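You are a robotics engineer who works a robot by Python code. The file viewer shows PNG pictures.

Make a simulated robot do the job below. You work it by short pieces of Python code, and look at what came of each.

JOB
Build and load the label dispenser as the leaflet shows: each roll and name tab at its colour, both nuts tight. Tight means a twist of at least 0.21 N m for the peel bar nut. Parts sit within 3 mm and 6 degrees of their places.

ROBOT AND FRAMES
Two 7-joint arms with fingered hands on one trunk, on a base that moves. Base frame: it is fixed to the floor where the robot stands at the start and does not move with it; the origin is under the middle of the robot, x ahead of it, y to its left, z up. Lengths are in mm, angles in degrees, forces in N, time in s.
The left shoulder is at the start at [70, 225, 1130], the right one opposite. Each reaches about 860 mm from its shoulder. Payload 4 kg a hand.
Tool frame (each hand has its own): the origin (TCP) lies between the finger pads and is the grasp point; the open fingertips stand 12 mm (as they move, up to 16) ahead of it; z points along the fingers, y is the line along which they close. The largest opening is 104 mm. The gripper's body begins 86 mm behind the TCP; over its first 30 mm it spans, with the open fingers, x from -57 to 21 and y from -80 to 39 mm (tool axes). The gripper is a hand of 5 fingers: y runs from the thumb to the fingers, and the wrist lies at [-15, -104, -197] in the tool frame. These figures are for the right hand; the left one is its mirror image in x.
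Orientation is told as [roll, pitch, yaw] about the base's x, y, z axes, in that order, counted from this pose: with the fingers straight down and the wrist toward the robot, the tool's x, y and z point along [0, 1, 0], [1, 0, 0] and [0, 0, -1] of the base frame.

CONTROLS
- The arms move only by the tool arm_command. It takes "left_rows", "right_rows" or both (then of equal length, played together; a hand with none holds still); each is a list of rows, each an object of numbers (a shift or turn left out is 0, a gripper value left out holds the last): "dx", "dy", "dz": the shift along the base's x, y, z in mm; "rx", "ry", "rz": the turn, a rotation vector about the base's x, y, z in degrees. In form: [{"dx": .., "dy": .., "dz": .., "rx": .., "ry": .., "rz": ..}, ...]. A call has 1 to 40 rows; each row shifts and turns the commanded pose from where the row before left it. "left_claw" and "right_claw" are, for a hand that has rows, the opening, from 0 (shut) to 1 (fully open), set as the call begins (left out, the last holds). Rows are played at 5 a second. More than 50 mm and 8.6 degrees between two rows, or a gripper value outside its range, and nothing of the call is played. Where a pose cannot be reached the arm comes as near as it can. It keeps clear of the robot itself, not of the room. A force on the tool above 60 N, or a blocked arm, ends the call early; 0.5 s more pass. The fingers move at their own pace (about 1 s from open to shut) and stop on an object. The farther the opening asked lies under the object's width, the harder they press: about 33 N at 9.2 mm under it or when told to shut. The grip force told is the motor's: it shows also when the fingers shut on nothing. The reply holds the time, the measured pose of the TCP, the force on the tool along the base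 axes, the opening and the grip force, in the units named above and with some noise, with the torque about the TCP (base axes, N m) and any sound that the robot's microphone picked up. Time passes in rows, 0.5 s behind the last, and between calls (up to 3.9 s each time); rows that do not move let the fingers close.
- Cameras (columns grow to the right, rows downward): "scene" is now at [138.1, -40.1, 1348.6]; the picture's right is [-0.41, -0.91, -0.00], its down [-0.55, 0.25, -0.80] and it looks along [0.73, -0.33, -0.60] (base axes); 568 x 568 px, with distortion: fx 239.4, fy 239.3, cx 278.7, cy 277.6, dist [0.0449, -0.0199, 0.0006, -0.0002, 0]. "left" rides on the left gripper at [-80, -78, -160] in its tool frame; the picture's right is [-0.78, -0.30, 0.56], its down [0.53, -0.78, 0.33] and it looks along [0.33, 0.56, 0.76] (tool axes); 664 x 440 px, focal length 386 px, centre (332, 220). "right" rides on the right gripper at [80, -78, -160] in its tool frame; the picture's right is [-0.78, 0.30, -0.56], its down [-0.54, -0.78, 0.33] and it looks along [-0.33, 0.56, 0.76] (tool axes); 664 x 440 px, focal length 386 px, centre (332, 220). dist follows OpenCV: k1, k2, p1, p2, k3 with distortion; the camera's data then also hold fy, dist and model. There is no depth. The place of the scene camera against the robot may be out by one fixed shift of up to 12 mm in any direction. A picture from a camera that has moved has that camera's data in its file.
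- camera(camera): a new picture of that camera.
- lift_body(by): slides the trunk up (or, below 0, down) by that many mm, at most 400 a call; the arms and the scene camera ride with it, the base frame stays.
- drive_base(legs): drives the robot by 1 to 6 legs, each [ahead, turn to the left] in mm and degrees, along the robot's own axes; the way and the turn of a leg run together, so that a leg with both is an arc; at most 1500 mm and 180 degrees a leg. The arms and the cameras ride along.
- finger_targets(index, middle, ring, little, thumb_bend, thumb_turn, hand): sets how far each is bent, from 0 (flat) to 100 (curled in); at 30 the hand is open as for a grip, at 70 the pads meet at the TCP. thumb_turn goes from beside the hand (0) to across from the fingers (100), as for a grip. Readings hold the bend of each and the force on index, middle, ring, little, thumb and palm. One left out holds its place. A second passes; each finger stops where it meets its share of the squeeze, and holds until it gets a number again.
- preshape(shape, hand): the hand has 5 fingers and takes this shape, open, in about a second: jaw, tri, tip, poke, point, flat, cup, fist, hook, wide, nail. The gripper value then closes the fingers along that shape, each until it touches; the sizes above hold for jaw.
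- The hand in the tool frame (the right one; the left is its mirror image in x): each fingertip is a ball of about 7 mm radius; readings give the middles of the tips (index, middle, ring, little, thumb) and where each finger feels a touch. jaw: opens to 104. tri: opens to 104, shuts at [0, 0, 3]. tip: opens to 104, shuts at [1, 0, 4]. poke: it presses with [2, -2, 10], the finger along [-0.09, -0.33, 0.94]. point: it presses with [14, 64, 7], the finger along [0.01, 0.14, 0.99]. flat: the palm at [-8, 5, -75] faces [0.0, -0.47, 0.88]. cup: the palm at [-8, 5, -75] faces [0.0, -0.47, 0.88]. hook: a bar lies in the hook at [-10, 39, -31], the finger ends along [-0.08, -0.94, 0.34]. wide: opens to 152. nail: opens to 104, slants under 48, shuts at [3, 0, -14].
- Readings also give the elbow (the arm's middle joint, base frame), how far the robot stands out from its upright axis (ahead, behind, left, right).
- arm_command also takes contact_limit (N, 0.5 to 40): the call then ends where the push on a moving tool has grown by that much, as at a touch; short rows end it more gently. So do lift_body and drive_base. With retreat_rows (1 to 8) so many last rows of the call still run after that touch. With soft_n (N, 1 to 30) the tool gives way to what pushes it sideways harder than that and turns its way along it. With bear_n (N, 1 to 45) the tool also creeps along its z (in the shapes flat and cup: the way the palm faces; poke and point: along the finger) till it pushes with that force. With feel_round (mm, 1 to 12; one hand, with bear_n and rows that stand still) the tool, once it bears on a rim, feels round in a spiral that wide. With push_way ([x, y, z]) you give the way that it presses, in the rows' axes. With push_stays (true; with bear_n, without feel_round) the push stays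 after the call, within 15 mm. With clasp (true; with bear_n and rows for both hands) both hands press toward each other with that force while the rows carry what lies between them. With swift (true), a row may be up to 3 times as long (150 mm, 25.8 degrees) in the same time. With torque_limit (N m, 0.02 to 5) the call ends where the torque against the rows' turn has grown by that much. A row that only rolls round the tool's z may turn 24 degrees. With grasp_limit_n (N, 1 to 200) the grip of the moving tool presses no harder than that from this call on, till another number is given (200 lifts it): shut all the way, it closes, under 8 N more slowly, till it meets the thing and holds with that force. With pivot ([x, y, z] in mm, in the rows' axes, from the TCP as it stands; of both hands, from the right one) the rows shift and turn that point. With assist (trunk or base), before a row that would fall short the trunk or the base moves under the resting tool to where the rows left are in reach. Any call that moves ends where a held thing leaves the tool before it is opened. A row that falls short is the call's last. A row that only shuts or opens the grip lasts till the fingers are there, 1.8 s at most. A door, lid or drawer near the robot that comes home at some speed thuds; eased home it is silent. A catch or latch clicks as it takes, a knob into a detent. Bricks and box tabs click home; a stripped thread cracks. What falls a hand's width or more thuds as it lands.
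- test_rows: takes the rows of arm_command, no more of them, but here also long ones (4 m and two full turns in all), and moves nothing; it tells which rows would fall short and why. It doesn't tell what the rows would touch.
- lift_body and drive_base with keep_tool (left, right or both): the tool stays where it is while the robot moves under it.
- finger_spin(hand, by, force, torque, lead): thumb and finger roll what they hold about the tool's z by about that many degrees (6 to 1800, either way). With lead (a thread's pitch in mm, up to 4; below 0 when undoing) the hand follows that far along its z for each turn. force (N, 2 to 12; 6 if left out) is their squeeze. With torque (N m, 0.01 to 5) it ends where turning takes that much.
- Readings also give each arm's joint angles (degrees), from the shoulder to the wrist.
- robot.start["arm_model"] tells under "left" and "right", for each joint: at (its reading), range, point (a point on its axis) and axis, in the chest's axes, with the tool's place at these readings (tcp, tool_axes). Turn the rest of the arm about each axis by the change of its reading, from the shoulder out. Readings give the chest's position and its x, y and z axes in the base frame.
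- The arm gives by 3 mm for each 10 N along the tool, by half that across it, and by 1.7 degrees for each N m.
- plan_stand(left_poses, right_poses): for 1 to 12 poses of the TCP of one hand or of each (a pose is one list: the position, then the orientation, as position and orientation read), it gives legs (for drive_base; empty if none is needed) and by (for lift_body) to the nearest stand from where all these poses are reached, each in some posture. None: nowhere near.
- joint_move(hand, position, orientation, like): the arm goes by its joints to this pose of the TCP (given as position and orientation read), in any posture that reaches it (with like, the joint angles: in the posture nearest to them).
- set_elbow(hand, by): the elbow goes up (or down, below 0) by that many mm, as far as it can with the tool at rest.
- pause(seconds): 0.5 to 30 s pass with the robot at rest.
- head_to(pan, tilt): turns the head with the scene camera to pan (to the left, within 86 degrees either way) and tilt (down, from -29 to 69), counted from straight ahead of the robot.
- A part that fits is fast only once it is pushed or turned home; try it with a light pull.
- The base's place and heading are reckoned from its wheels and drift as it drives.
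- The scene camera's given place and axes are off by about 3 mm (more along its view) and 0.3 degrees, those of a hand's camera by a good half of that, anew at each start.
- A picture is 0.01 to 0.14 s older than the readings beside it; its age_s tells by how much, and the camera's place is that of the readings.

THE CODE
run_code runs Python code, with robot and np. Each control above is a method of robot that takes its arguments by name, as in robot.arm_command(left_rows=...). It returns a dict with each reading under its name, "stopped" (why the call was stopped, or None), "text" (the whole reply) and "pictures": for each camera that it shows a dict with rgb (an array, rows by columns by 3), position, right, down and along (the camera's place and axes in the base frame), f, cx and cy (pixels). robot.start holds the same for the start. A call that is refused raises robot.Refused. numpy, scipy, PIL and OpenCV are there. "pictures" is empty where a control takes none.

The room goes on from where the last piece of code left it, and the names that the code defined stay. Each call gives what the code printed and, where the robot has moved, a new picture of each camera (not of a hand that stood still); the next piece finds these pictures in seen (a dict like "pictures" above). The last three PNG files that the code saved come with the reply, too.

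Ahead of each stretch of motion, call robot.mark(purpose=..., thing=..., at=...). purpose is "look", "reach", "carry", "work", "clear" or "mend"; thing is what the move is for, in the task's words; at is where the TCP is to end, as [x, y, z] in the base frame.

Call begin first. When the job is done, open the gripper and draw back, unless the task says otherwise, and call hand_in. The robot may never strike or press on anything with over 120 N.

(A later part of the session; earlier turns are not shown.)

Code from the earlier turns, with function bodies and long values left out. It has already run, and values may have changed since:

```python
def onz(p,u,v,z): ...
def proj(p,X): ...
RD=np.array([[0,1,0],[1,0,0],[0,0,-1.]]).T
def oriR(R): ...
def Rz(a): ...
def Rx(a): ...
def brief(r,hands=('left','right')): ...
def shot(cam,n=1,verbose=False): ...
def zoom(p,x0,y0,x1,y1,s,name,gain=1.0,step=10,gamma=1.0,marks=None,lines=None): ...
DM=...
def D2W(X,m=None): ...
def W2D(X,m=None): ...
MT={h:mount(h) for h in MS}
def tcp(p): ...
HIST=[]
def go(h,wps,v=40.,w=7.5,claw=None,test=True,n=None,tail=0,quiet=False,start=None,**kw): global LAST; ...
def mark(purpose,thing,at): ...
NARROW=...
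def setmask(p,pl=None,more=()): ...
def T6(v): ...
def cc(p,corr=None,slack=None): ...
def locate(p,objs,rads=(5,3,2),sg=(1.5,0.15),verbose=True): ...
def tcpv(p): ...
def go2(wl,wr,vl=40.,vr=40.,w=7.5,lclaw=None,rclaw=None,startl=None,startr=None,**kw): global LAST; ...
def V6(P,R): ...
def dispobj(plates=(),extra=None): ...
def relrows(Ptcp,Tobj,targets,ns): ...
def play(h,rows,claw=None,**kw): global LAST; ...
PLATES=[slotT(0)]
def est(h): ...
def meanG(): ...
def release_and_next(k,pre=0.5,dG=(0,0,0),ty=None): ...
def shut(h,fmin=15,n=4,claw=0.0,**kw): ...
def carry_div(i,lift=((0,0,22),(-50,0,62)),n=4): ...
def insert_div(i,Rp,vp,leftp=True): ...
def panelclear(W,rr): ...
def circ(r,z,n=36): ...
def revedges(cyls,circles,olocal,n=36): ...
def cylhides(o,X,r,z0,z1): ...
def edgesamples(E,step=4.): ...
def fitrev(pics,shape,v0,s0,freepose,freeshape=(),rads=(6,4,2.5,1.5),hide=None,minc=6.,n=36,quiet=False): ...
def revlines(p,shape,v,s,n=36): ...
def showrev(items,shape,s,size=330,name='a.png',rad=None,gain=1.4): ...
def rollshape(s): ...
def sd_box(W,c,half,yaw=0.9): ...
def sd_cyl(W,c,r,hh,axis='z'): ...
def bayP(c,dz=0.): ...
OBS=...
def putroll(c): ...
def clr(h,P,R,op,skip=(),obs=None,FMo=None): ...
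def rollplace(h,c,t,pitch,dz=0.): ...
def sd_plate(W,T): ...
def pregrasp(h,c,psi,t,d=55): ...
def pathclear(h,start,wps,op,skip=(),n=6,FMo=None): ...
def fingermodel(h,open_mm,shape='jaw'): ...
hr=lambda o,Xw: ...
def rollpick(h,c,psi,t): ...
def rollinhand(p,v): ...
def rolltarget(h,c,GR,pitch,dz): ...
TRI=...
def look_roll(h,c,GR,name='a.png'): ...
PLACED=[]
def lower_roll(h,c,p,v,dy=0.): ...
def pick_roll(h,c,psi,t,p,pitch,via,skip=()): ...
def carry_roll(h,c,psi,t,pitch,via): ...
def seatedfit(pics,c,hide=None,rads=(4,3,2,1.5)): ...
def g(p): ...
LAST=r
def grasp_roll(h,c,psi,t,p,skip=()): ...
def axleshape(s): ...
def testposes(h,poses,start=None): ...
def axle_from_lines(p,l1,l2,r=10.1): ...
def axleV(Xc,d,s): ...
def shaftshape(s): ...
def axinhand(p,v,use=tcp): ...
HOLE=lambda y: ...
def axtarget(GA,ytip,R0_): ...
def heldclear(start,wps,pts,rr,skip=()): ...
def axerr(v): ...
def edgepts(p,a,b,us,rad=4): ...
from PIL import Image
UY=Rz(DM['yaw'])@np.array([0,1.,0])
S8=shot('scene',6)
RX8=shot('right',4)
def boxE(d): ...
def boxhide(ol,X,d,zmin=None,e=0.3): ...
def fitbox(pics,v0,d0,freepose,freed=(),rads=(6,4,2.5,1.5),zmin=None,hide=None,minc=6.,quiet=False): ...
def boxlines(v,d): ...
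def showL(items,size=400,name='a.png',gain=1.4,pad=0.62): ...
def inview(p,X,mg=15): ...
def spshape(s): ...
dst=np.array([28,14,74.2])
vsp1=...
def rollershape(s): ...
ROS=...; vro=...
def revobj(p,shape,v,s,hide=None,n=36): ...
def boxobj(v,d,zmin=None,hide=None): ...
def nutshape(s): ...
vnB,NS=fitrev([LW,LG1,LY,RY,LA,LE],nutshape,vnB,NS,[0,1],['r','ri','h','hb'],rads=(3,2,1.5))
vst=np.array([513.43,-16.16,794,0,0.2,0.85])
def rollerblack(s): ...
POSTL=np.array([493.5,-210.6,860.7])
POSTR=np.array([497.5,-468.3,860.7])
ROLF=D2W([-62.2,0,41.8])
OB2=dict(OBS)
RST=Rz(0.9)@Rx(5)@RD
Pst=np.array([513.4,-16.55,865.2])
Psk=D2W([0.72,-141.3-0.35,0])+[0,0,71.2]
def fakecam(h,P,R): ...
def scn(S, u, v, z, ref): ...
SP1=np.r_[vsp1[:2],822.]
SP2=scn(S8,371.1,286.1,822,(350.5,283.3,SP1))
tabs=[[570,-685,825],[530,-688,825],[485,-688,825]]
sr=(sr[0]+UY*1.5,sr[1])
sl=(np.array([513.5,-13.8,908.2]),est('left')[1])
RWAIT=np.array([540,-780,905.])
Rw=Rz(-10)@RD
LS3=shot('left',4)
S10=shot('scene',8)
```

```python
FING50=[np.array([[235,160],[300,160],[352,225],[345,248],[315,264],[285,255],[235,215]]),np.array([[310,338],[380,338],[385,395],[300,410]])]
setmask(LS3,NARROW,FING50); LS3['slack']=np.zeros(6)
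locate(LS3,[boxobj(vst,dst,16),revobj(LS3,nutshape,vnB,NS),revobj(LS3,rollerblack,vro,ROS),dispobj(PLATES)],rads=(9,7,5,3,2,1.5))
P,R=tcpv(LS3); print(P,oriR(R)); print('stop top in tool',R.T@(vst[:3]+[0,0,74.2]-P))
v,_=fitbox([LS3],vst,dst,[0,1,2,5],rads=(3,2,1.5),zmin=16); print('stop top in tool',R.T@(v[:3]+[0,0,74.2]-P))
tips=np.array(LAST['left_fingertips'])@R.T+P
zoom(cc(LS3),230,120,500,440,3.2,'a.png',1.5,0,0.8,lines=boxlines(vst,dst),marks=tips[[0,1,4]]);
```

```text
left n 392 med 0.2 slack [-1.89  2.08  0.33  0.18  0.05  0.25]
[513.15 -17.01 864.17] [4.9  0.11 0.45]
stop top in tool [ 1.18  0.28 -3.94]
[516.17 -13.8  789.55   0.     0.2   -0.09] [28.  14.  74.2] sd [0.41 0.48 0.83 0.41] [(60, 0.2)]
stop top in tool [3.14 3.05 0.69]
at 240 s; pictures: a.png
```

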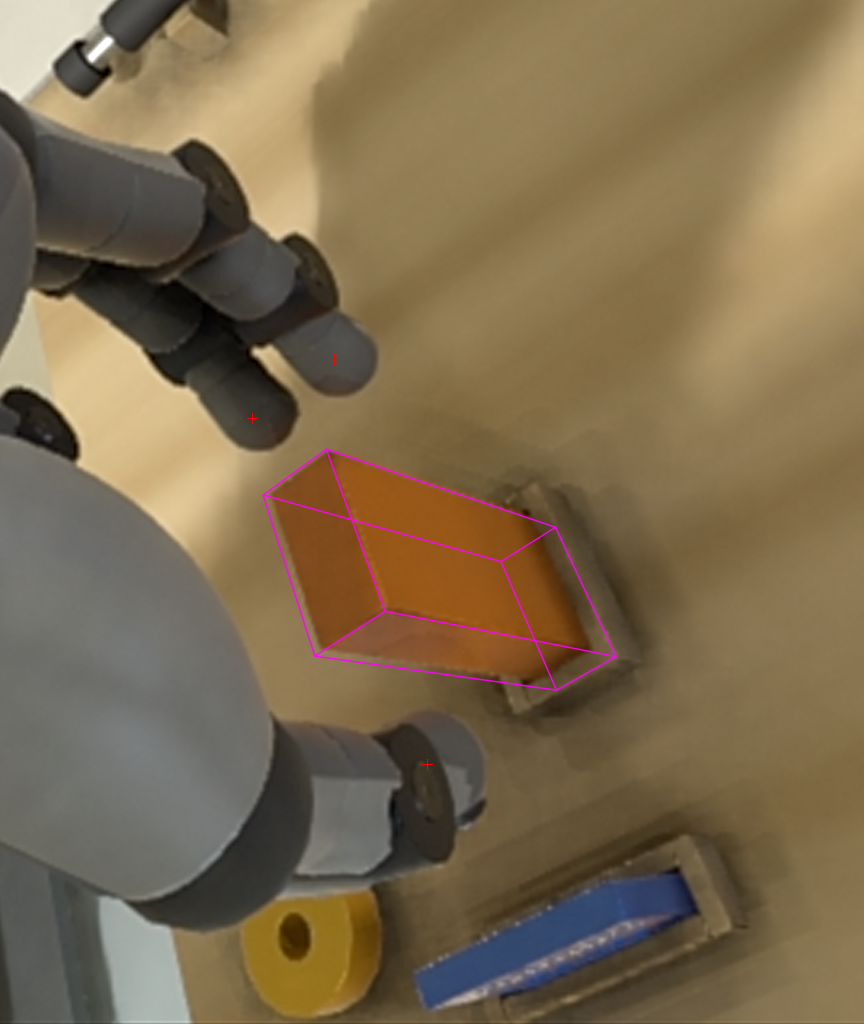

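```python
r=play('left',[{'dy':1.0}]+[{'dx':0.0}]*3,claw=0.0,grasp_limit_n=15)
print(r['left_fingertips'])
LS4=shot('left',4)
zoom(cc(LS4),230,120,500,440,3.2,'a.png',1.5,0,0.8);
```

```text
t=242.9 stopped=None base=[111.3, -342.1, 9.4] chest=[113.4, -344.9, 1278.4]
 left: P=[512.0, -17.3, 863.9] o=[4.8, 0.1, 0.6] F=[-0.7, -0.7, 0.0] M=[0.0, -0.02, -0.07] w=22.3 gf=14.7 ff=[4.0, 6.7, 0.1, 0.1, 9.4, 0.0] q=[35.2, 64.3, -70.5, 120.7, 18.8, -57.6, 61.9]
   left_mean force : [0.09, -0.31, -0.06]
   left_touch : [[-3.3, 15.0, 3.8], [8.8, 15.1, 3.6], None, None, [0.2, -13.4, 3.0]]
   right_mean force : [-0.04, 0.04, -0.08]
[[-8.6, 14.5, 3.6], [9.3, 20.5, 5.0], [24.9, -5.8, -65.2], [37.3, -4.6, -70.1], [0.1, -18.3, 2.4]]
at 243 s; pictures: scene, left, a.png
```

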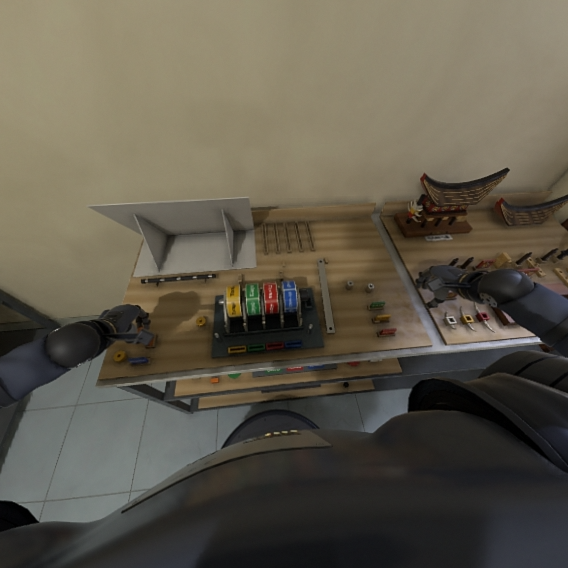

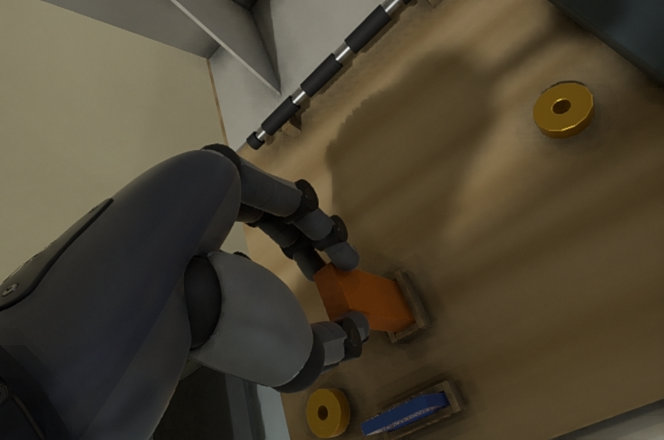

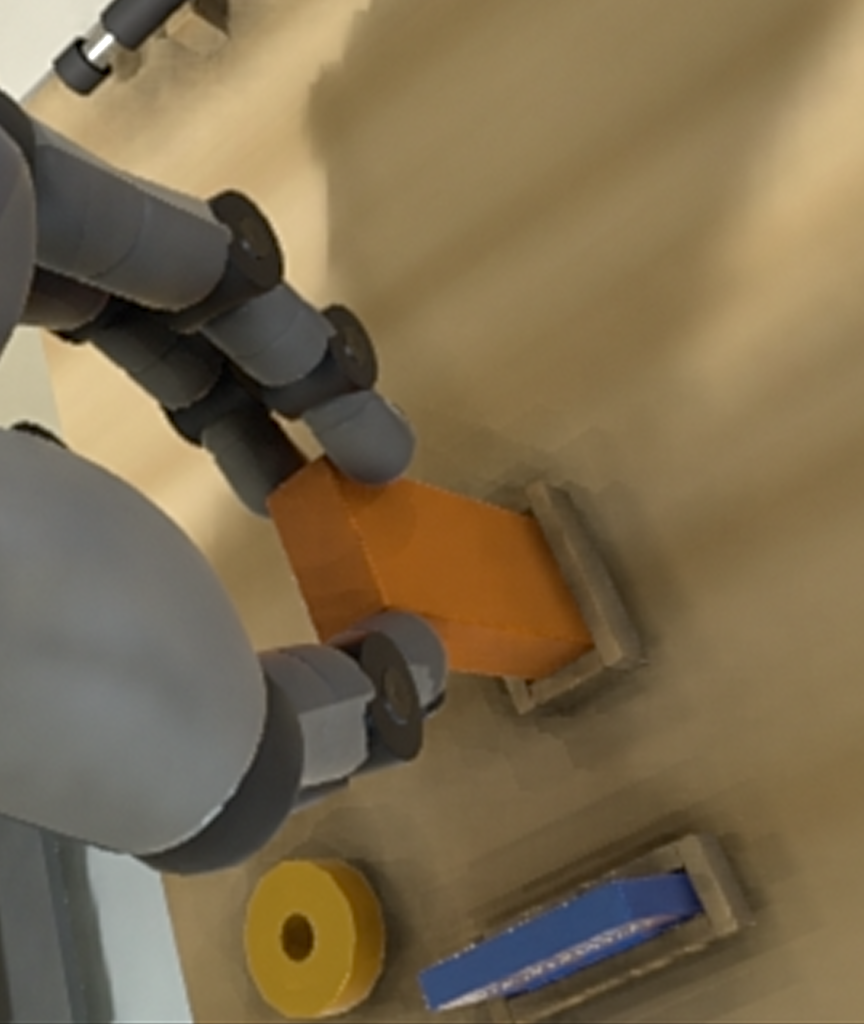

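```python
P,R=est('left')
mark('mend','orange stop',P+[0,3,-6])
r=robot.preshape(shape='tip',hand='left'); LAST=r; HIST.append(r); brief(r,['left']); print(r['left_fingertips'])
LS5=shot('left',4)
zoom(cc(LS5),230,120,500,440,3.2,'a.png',1.5,0,0.8);
```

```text
t=243.8 stopped=None base=[111.3, -342.1, 9.4] chest=[113.5, -344.7, 1278.4]
 left: P=[511.6, -17.1, 863.8] o=[4.8, 0.1, 0.8] F=[-0.2, 0.3, -0.7] M=[0.01, 0.0, -0.01] w=94.3 gf=0.0 ff=[0.0, 0.0, 0.1, 0.0, 0.0, 0.0] q=[35.2, 64.4, -70.5, 120.7, 18.8, -57.7, 61.9]
[[-0.8, 57.4, 2.7], [8.9, -4.4, -44.3], [24.9, -7.4, -57.8], [37.6, -8.4, -64.7], [0.4, -57.8, 1.8]]
at 245 s; pictures: scene, left, a.png
```

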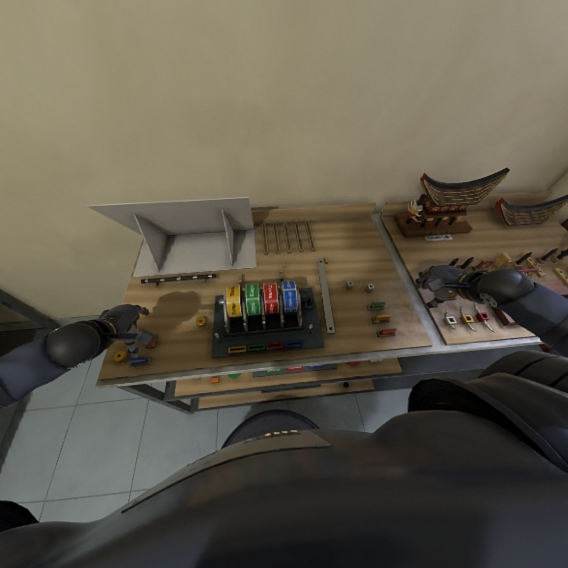

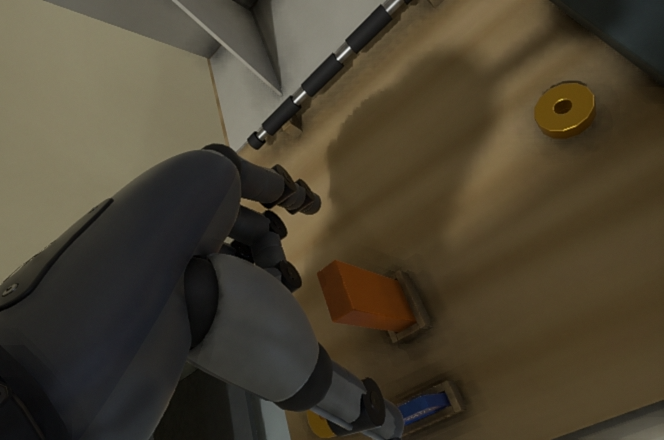

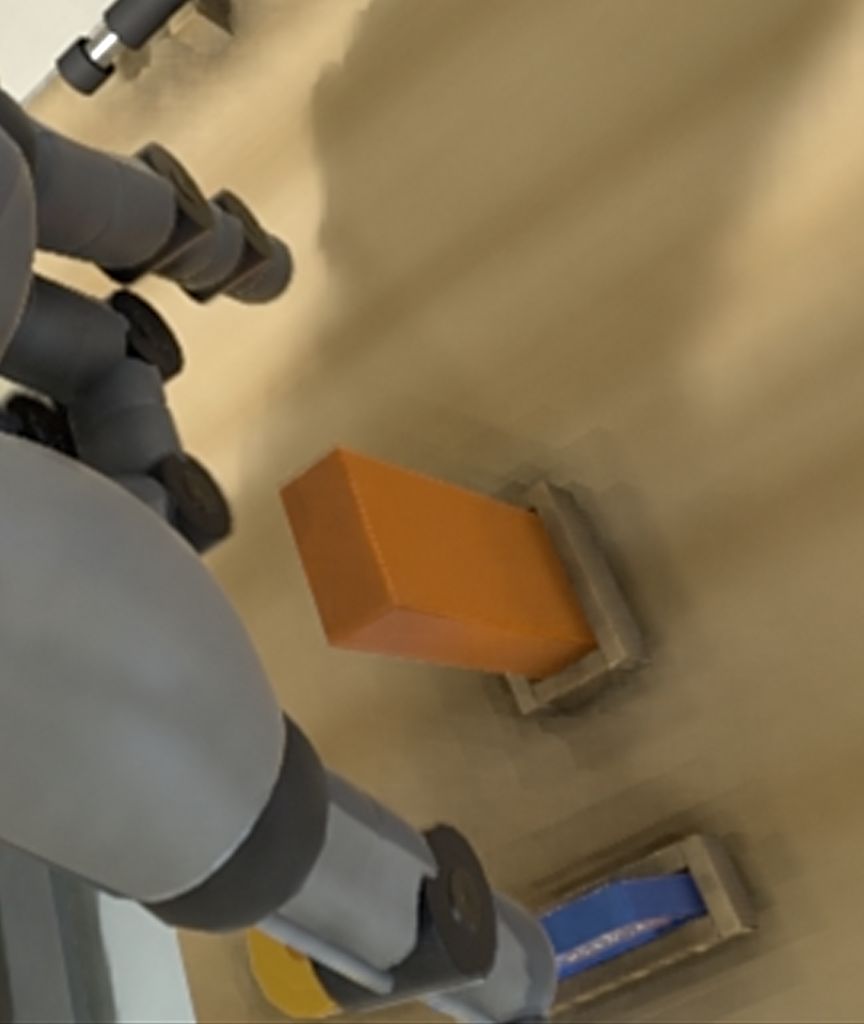

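```python
r=play('left',[{'dx':0.4,'dy':1.2,'dz':-3.}]*2+[{'dx':0.0}]*4,claw=0.0,grasp_limit_n=15)
print(r['left_fingertips'])
LS6=shot('left',4)
zoom(cc(LS6),230,120,500,440,3.2,'a.png',1.5,0,0.8);
```

```text
t=248.2 stopped=None base=[111.3, -342.1, 9.4] chest=[113.4, -344.8, 1278.4]
 left: P=[513.6, -15.8, 858.0] o=[4.8, 0.1, 0.8] F=[0.5, -0.8, 0.1] M=[0.02, 0.01, -0.03] w=46.5 gf=0.0 ff=[0.0, 0.1, 0.0, 0.0, 0.0, 0.0] q=[34.7, 64.1, -70.6, 119.7, 18.2, -56.7, 62.0]
   left_mean force : [-0.09, 0.05, 0.2]
   right_mean force : [-0.11, 0.15, -0.16]
[[-0.4, 26.9, 4.3], [9.0, -4.0, -47.1], [25.5, -6.8, -54.6], [37.5, -7.9, -62.0], [-0.3, -33.3, 3.5]]
at 249 s; pictures: scene, left, a.png
```

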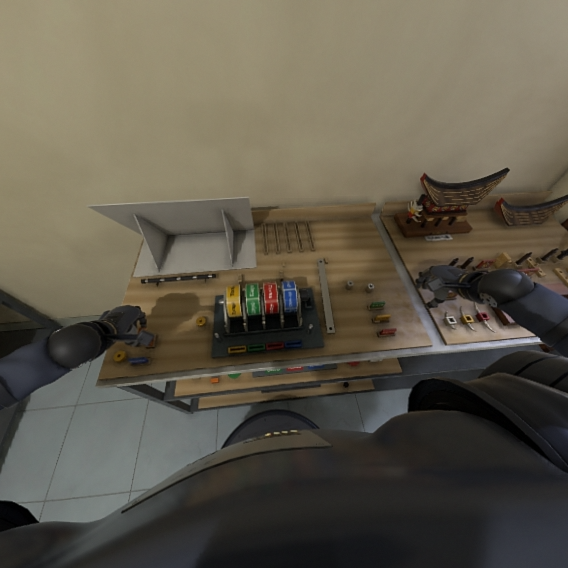

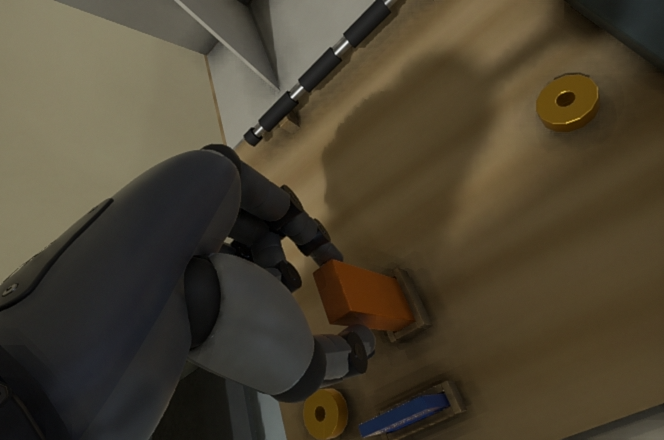

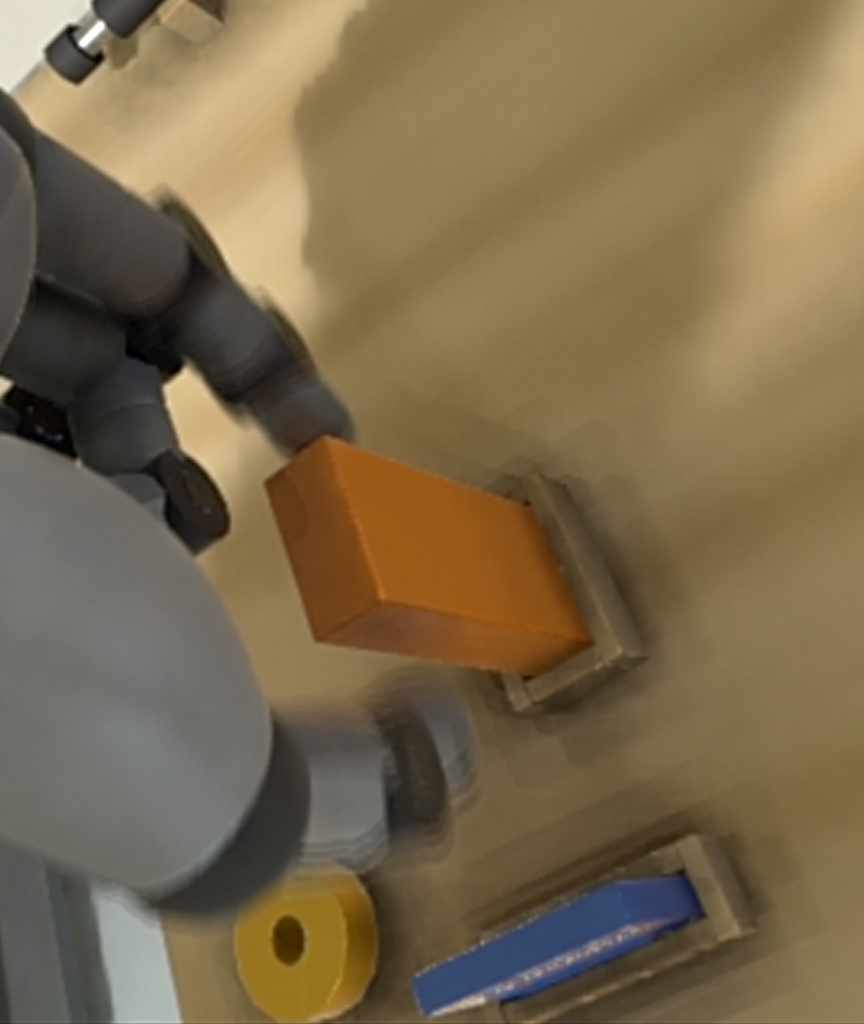

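```python
r=shut('left',fmin=6,n=1)
LS6=shot('left',4)
zoom(cc(LS6),230,120,500,440,3.2,'a.png',1.5,0,0.8);
```

```text
t=249.7 stopped=None base=[111.3, -342.1, 9.4] chest=[113.5, -344.8, 1278.4]
 left: P=[513.8, -15.7, 858.0] o=[4.8, 0.1, 0.8] F=[0.3, 0.7, 0.4] M=[0.01, -0.02, -0.01] w=24.3 gf=15.3 ff=[12.9, 0.1, 0.0, 0.0, 12.5, 0.0] q=[34.7, 64.1, -70.6, 119.7, 18.1, -56.7, 62.0]
  tips [[-0.4, 15.8, 4.4], [8.8, -2.8, -50.9], [24.2, -7.1, -59.0], [36.4, -7.7, -65.4], [-0.6, -21.9, 2.4]]
   left_mean force : [-0.01, -0.5, 0.24]
   left_touch : [[-1.3, 11.4, 4.6], None, None, None, [-1.2, -16.7, 2.3]]
   right_mean force : [-0.02, -0.16, 0.17]
at 250 s; pictures: scene, left, a.png
```

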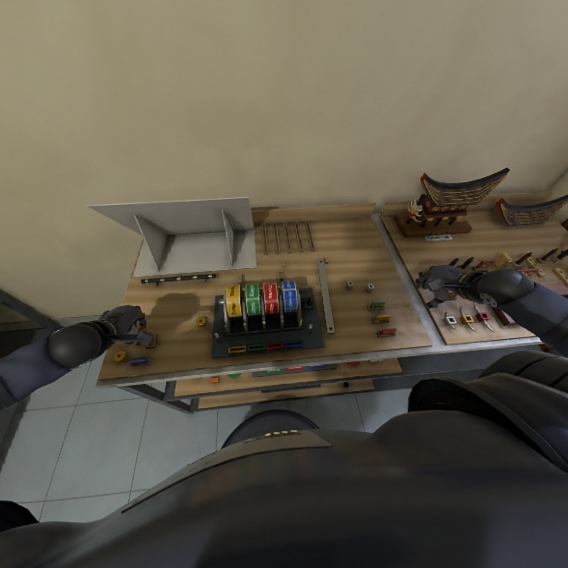

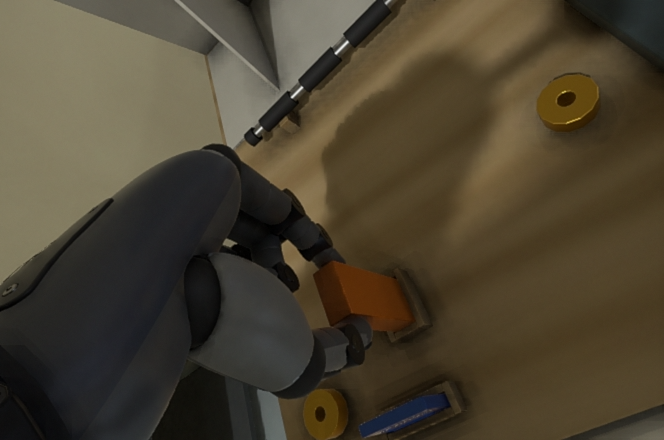

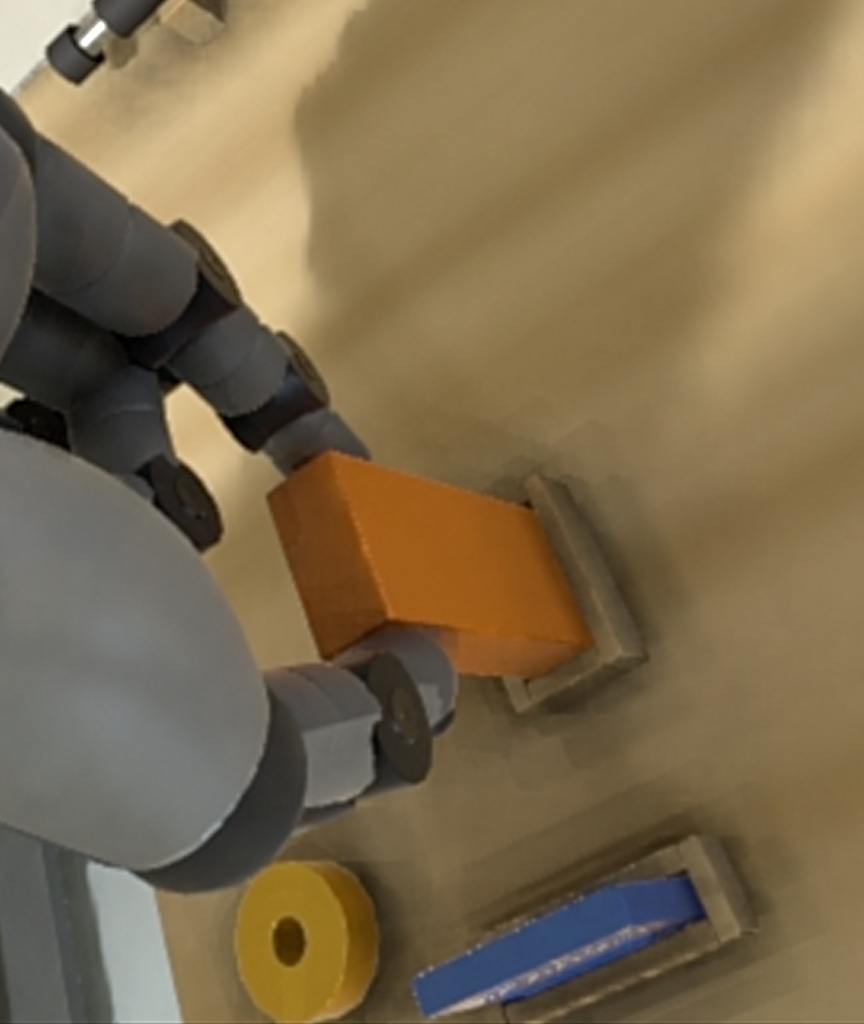

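```python
P,R=est('left'); print(P)
HOV=np.array([593.,-487,902])
mark('carry','orange stop',[590.6,-479.8,871])
wps=[(P+[0,0,8],R),(P+[0,0,26],R),(np.array([525,-70,955.]),RST),(np.array([548,-190,997.]),RST),(np.array([580,-410,1000.]),RST),(np.array([592,-480,985.]),RST),(np.array([593,-488,945.]),RST),(HOV,RST)]
print(testposes('left',wps))
for a,b in zip(wps[:-1],wps[1:]):
    print(min((min(f(np.array([a[0]+(b[0]-a[0])*t+[dx,dy,-65] for dx in(-14,14) for dy in(-7,7)])).min() for k,f in OBS.items() if k not in('stop','table')) for t in np.linspace(0,1,8))).round(1),end=' ')
r=go('left',wps,v=[4,9,35,45,45,38,25,15],start=(P,R))
LS7=shot('left',6)
```

```text
[514.04 -15.54 858.29]
every row is in reach
39.8 39.8 51.1 21.4 16.7 11.2 10.6 t=254.6 stopped=None base=[111.3, -342.1, 9.4] chest=[113.5, -345.4, 1278.6]
 left: P=[592.5, -487.6, 902.7] o=[5.3, 0.0, 0.8] F=[0.1, -0.2, -0.9] M=[0.0, 0.01, -0.05] w=23.9 gf=15.1 ff=[12.8, 0.0, 0.1, 0.0, 12.9, 0.1] q=[59.9, -17.6, -92.7, 72.2, 23.3, -88.0, 82.6]
  true [ 594.05 -488.82  902.43] [ 5.3  -0.15  0.74] err [ 1.05 -1.82  0.43]
   left_touch [[-0.7, 11.8, 4.9], None, None, None, [-0.5, -16.2, 2.8]]
at 255 s; pictures: scene, left
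```

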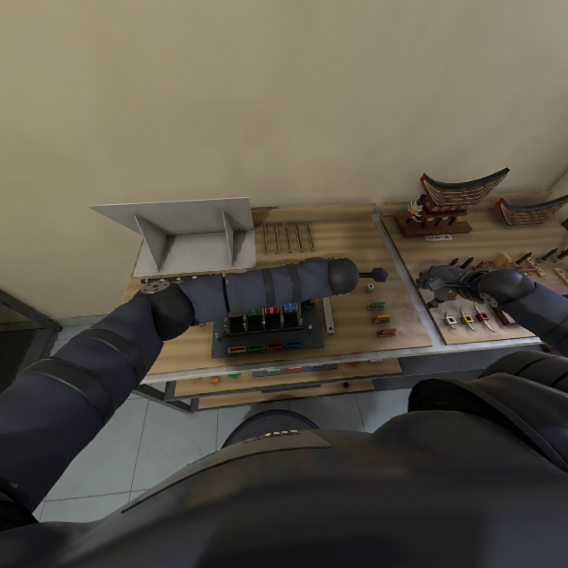

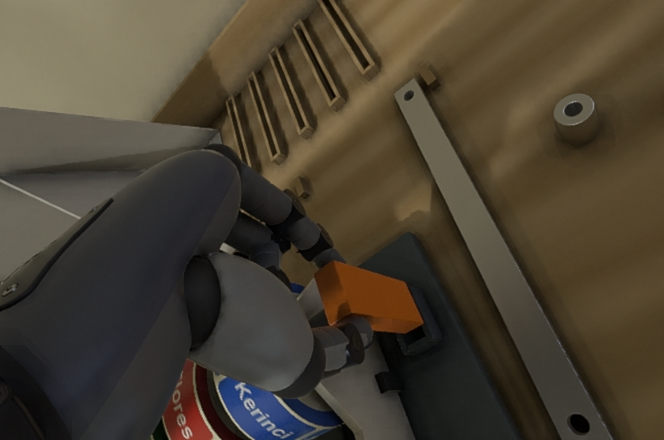

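```python
print(LAST['left_elbow'] if 'left_elbow' in LAST else [k for k in LAST if 'elb' in k])
FTIP=[np.array([[235,160],[290,185],[345,255],[338,264],[315,272],[298,295],[270,290],[235,250]]),np.array([[308,328],[335,322],[356,313],[372,320],[374,345],[362,368],[325,382],[300,400]])]
setmask(LS7,NARROW,FTIP); LS7['slack']=np.zeros(6)
P6,R6=tcp(LS6); P,R=tcp(LS7)
# stop in hand, first guess from the grip picture
setmask(LS6,NARROW,FTIP)
v6,_=fitbox([LS6],[515,-14,791,0,-2.5,0.5],dst,[0,1,2,3,4,5],rads=(8,5,3,2,1.5),zmin=16)
T=T6(v6); GS=(R6.T@(T[0]-P6),R6.T@T[1])
v7=V6(P+R@GS[0],R@GS[1])
v7,d7=fitbox([LS7],v7,dst,[0,1,2,3,4,5],rads=(6,4,3,2,1.5))
E,TD,hd=dispobj(PLATES)
def hstop(o,Xw,v=v7):
    T=T6(v); return boxhide((o-T[0])@T[1],(Xw-T[0])@T[1],dst,None,e=-1.5)
def haxle(o,Xw):
    Rb=Rz(DM['yaw'])@Rx(90); c=HOLE(-119); hh=cylhides((o-c)@Rb,(Xw-c)@Rb,16,-13,13)
    for c2 in PLACED: hh|=cylhides((o-bayP(c2))@Rb,(Xw-bayP(c2))@Rb,46,-20,20)
    return hh
locate(LS7,[(E,TD,lambda o,Xw,X:hd(o,Xw,X)|hstop(o,Xw)|haxle(o,Xw))],rads=(6,4,2,1.5))
P,R=tcpv(LS7); print(P,oriR(R))
v7=V6(P+R@GS[0],R@GS[1]); v7,d7=fitbox([LS7],v7,dst,[0,1,2,3,4,5],rads=(6,4,3,2,1.5))
T=T6(v7); print('bottom',W2D(T[0])-[DM['sx'],DM['sy'],0],'top',W2D(T[0]+T[1][:,2]*74.2)-[DM['sx'],DM['sy'],0],'top in tool',R.T@(T[0]+T[1][:,2]*74.2-P))
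a=zoom(cc(LS7),290,220,470,380,5.5,None,2.0,0,0.7)
b=zoom(cc(LS7),290,220,470,380,5.5,None,2.0,0,0.7,lines=boxlines(v7,dst)+list(E@TD[1].T+TD[0]))
Image.fromarray(np.hstack([a,b])).save('a.png')
```

```text
[427.7, -185.5, 1122.3]
[514.8  -17.8  788.6   -2.17  -0.85   0.5 ] [28.  14.  74.2] sd [0.48 0.69 0.72 0.57 0.44 0.46] [(56, 0.16)]
[ 594.33 -490.46  835.52    0.14   -1.69    0.24] [28.  14.  74.2] sd [0.2  0.26 0.66 0.15 0.2  0.32] [(97, 0.11)]
left n 70 med 0.26 slack [-0.93  2.05  0.68 -0.07 -0.    0.11]
[ 592.89 -486.56  901.94] [ 5.38 -0.05  0.71]
[ 593.06 -488.11  835.03    0.23   -1.6     0.2 ] [28.  14.  74.2] sd [0.2  0.26 0.66 0.15 0.2  0.32] [(97, 0.11)]
bottom [ 2.3  -8.69 28.17] top [  0.22  -8.96 102.34] top in tool [-1.14 -1.91 -7.4 ]
at 255 s; pictures: a.png
```

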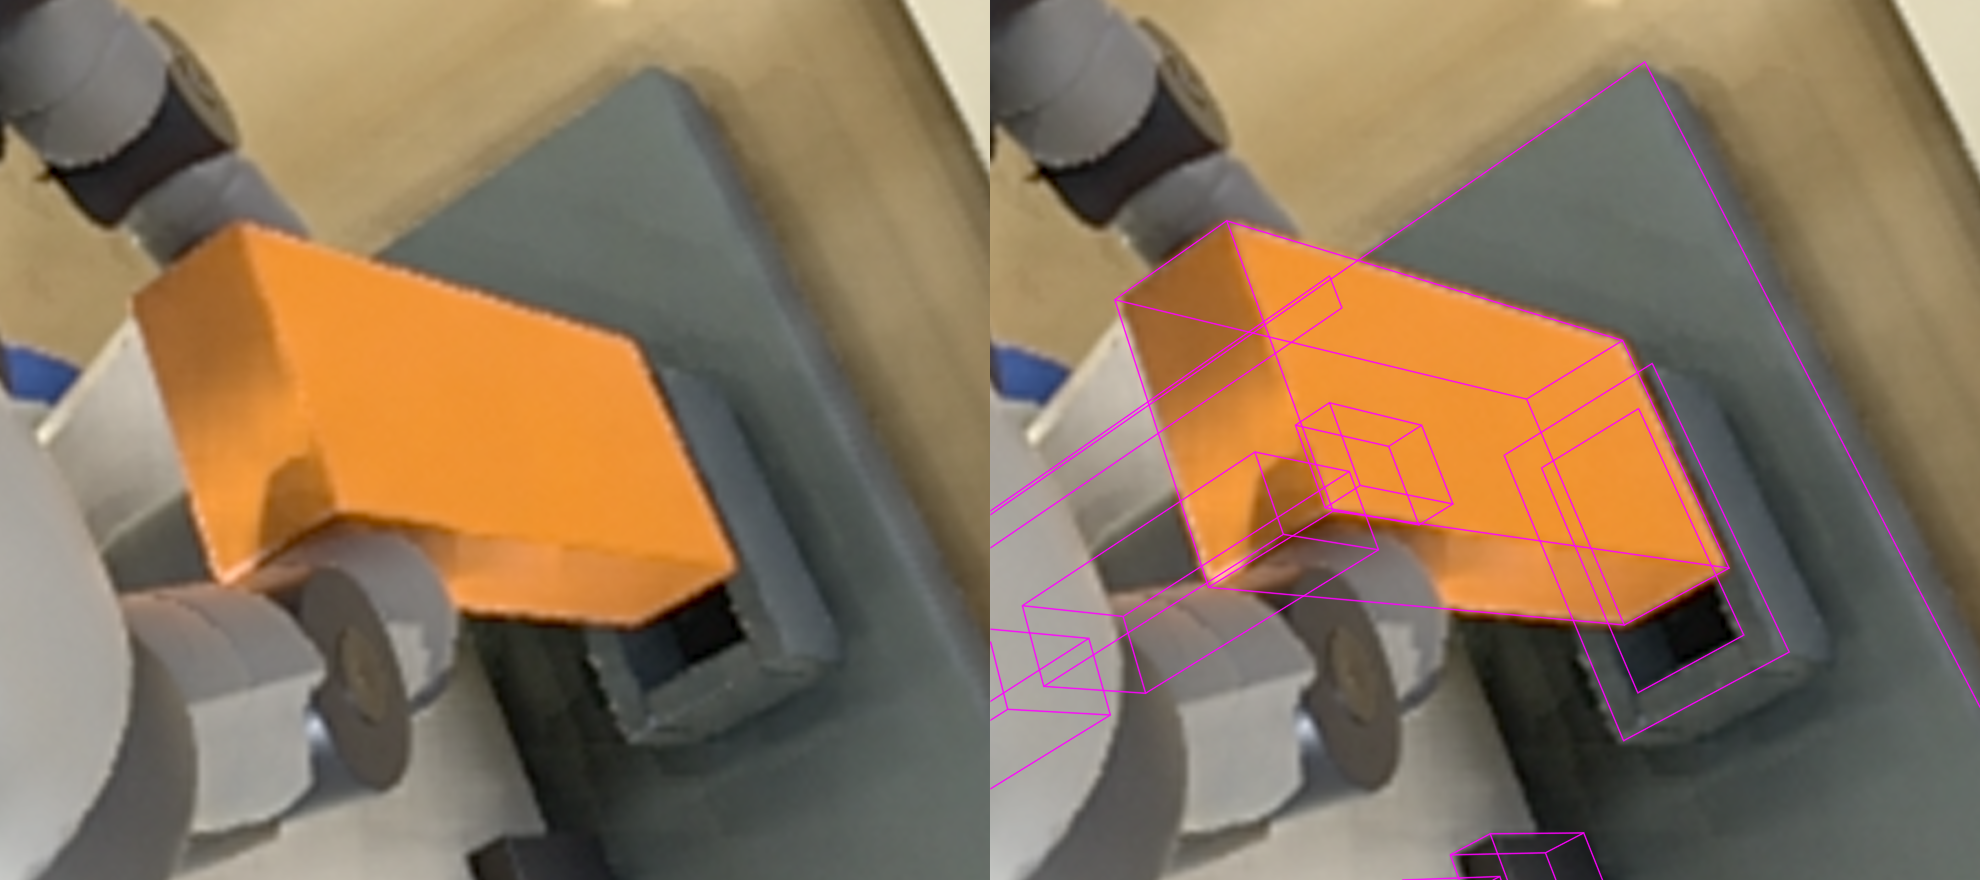

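```python
v7b=v7.copy(); v7b[:3]+=(cc(LS7)['position']-v7[:3])*(1.6/(cc(LS7)['position'][2]-v7[2]))
v7b,d7=fitbox([LS7],v7b,dst*0.994,[0,1,3,4,5],[0,1,2],rads=(2,1.5))
T=T6(v7b); GS=(R.T@(T[0]-P),R.T@T[1])
RSK=Rz(DM['yaw']); SK=lambda z:D2W([DM['sx'],DM['sy'],z])
rows=relrows(P,T,[(SK(21),RSK),(SK(15),RSK)],[3,2])
print(robot.test_rows(left_rows=rows)['text'][:25])
r=play('left',rows,contact_limit=2.5)
def look_stop():
    p=shot('left',6); setmask(p,NARROW,FTIP); p['slack']=LS7['slack'].copy()
    P,R=tcpv(p); v=V6(P+R@GS[0],R@GS[1])
    locate(p,[(E,TD,lambda o,Xw,X:hd(o,Xw,X)|hstop(o,Xw,v)|haxle(o,Xw))],rads=(5,3,2,1.5))
    P,R=tcpv(p); v=V6(P+R@GS[0],R@GS[1]); v,_=fitbox([p],v,d7,[0,1,2,3,4,5],rads=(3,2,1.5),hide=lambda o,Xw:W2D(Xw)[:,2]<13)
    T=T6(v); print('bottom',W2D(T[0])-[DM['sx'],DM['sy'],0],'top',W2D(T[0]+T[1][:,2]*74)-[DM['sx'],DM['sy'],0])
    a=zoom(cc(p),340,250,470,380,7,None,2.2,0,0.7)
    b=zoom(cc(p),340,250,470,380,7,None,2.2,0,0.7,lines=boxlines(v,d7)+list(E@TD[1].T+TD[0]))
    Image.fromarray(np.hstack([a,b])).save('a.png'); return p,v
LS8,v8=look_stop()
```

```text
[ 592.53 -488.89  836.63   -0.28   -1.25    0.65] [28.11 13.66 72.68] sd [0.11 0.12 0.58 0.45 0.43 0.18 0.2  1.22] [(94, 0.14)]
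every row is in reach
lef
t=256.0 stopped=None base=[111.3, -342.1, 9.4] chest=[113.5, -345.2, 1278.6]
 left: P=[591.5, -476.6, 888.0] o=[5.4, 1.2, 1.1] F=[0.4, 0.2, -0.6] M=[0.02, -0.01, 0.0] w=23.9 gf=14.8 ff=[12.9, 0.1, 0.1, 0.1, 12.9, 0.1] q=[58.7, -16.3, -93.0, 72.0, 23.4, -86.9, 82.2]
   left_touch : [[-1.2, 12.0, 4.2], None, None, None, [0.5, -15.5, 2.7]]
left n 72 med 0.26 slack [ 0.15  1.56  1.32 -0.03  0.05  0.14]
[ 590.32 -479.72  822.77   -0.09    0.11    0.69] [28.11 13.66 72.68] sd [0.18 0.25 0.61 0.15 0.19 0.28] [(104, 0.12)]
bottom [-0.31 -0.26 15.91] top [-0.17 -0.14 89.91]
at 256 s; pictures: scene, left, a.png
```

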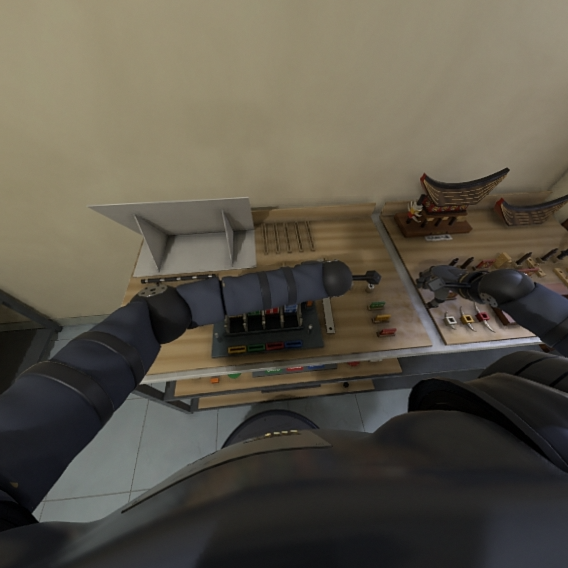

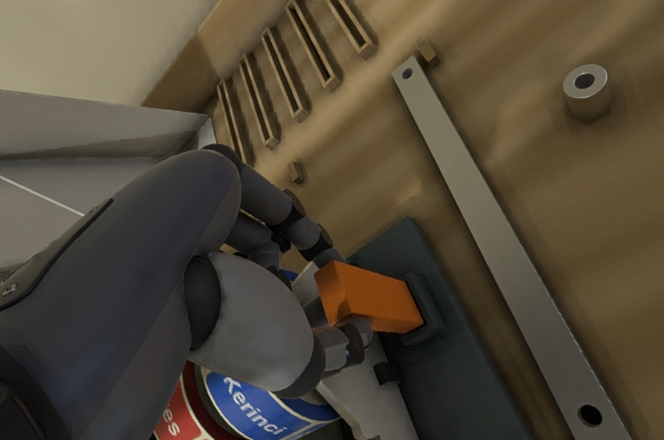

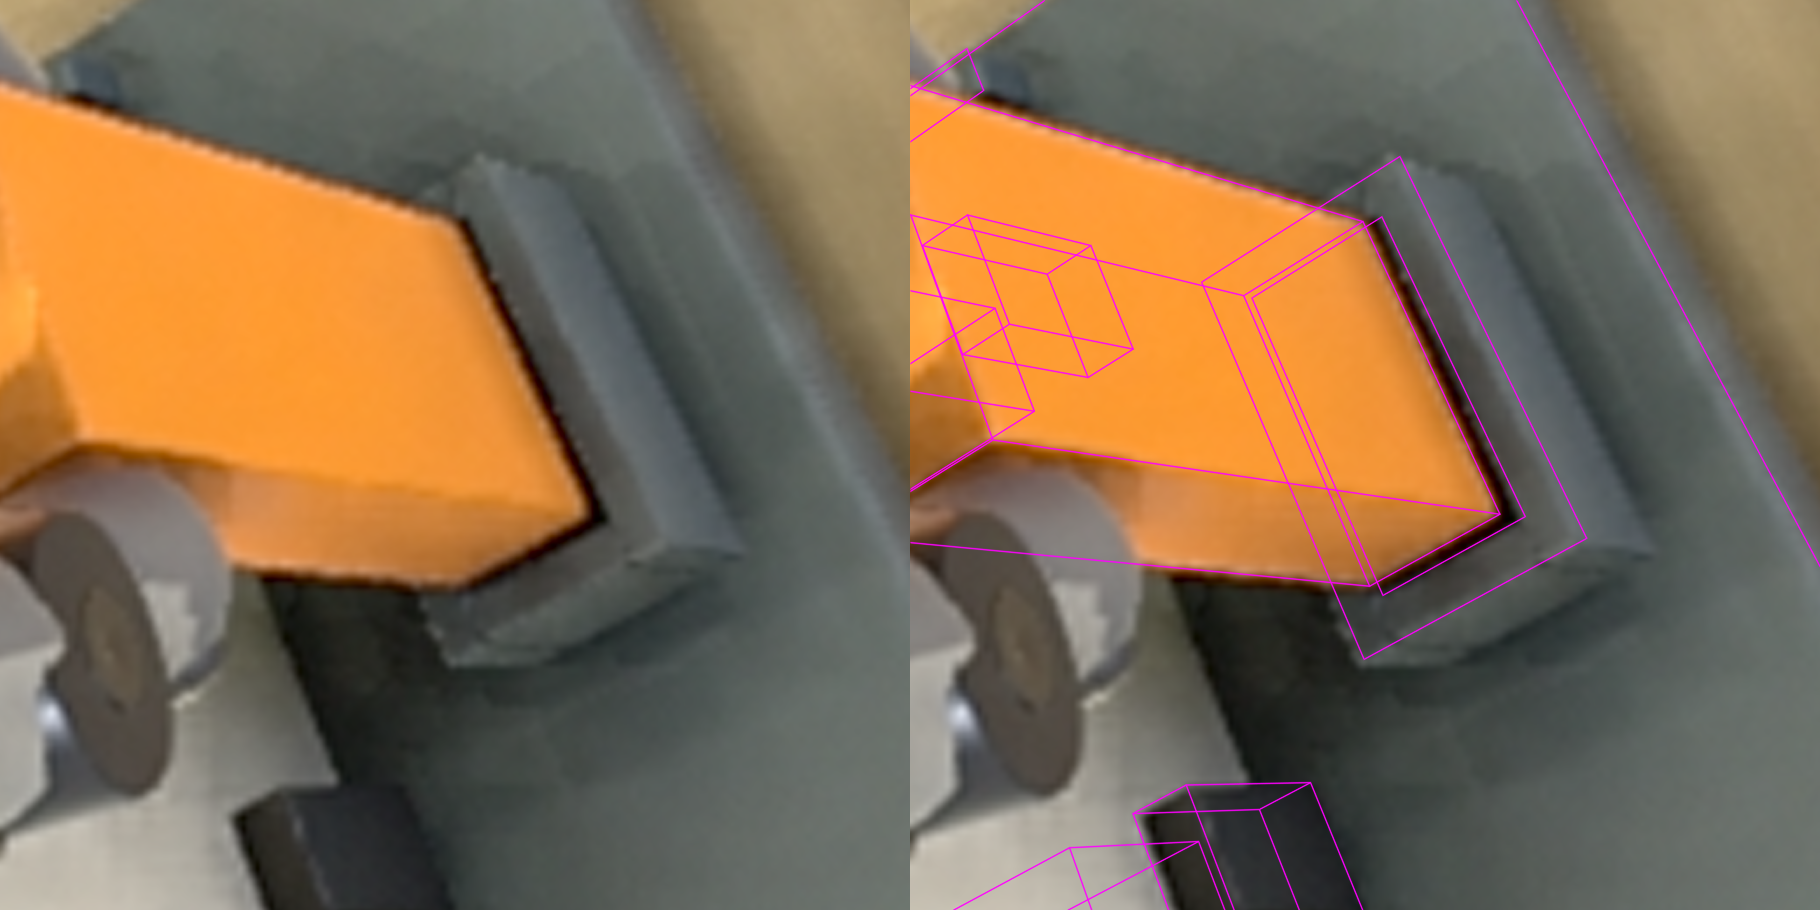

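```python
r=play('left',[{'dx':0.1,'dy':0.1,'dz':-2.5}]*2+[{'dz':-3.}]*3+[{'dz':-1.5}]*4,contact_limit=3.0)
LS9,v9=look_stop()
```

```text
t=258.3 stopped=stopped in row 9 (left hand): the force on the tool changed by as much as was asked; the commanded pose now lies on the row's line, as far along as the tool got base=[111.3, -342.1, 9.4] chest=[113.2, -345.0, 1278.6]
 left: P=[593.1, -477.0, 871.7] o=[5.4, 1.2, 1.1] F=[-0.6, 0.1, 0.9] M=[0.0, 0.03, -0.01] w=23.0 gf=14.9 ff=[13.2, 0.0, 0.0, 0.1, 13.3, 0.1] q=[57.2, -16.6, -93.8, 69.8, 22.2, -84.9, 82.4]
   left_touch : [[-0.7, 11.1, 3.6], None, None, None, [-1.9, -16.4, 2.8]]
   stopped in row 9 (left hand) : the force on the tool changed by as much as was asked; the commanded pose now lies on the row's line, as far along as the tool got
left n 71 med 0.23 slack [-0.24  0.87  0.6   0.03  0.05  0.15]
[ 590.8  -479.54  806.96    0.5    -0.01    1.27] [28.11 13.66 72.68] sd [0.44 0.61 0.78 0.6  0.46 0.35] [(69, 0.08)]
bottom [ 0.18 -0.09  0.1 ] top [ 0.16 -0.74 74.1 ]
at 258 s; pictures: scene, left, a.png
```

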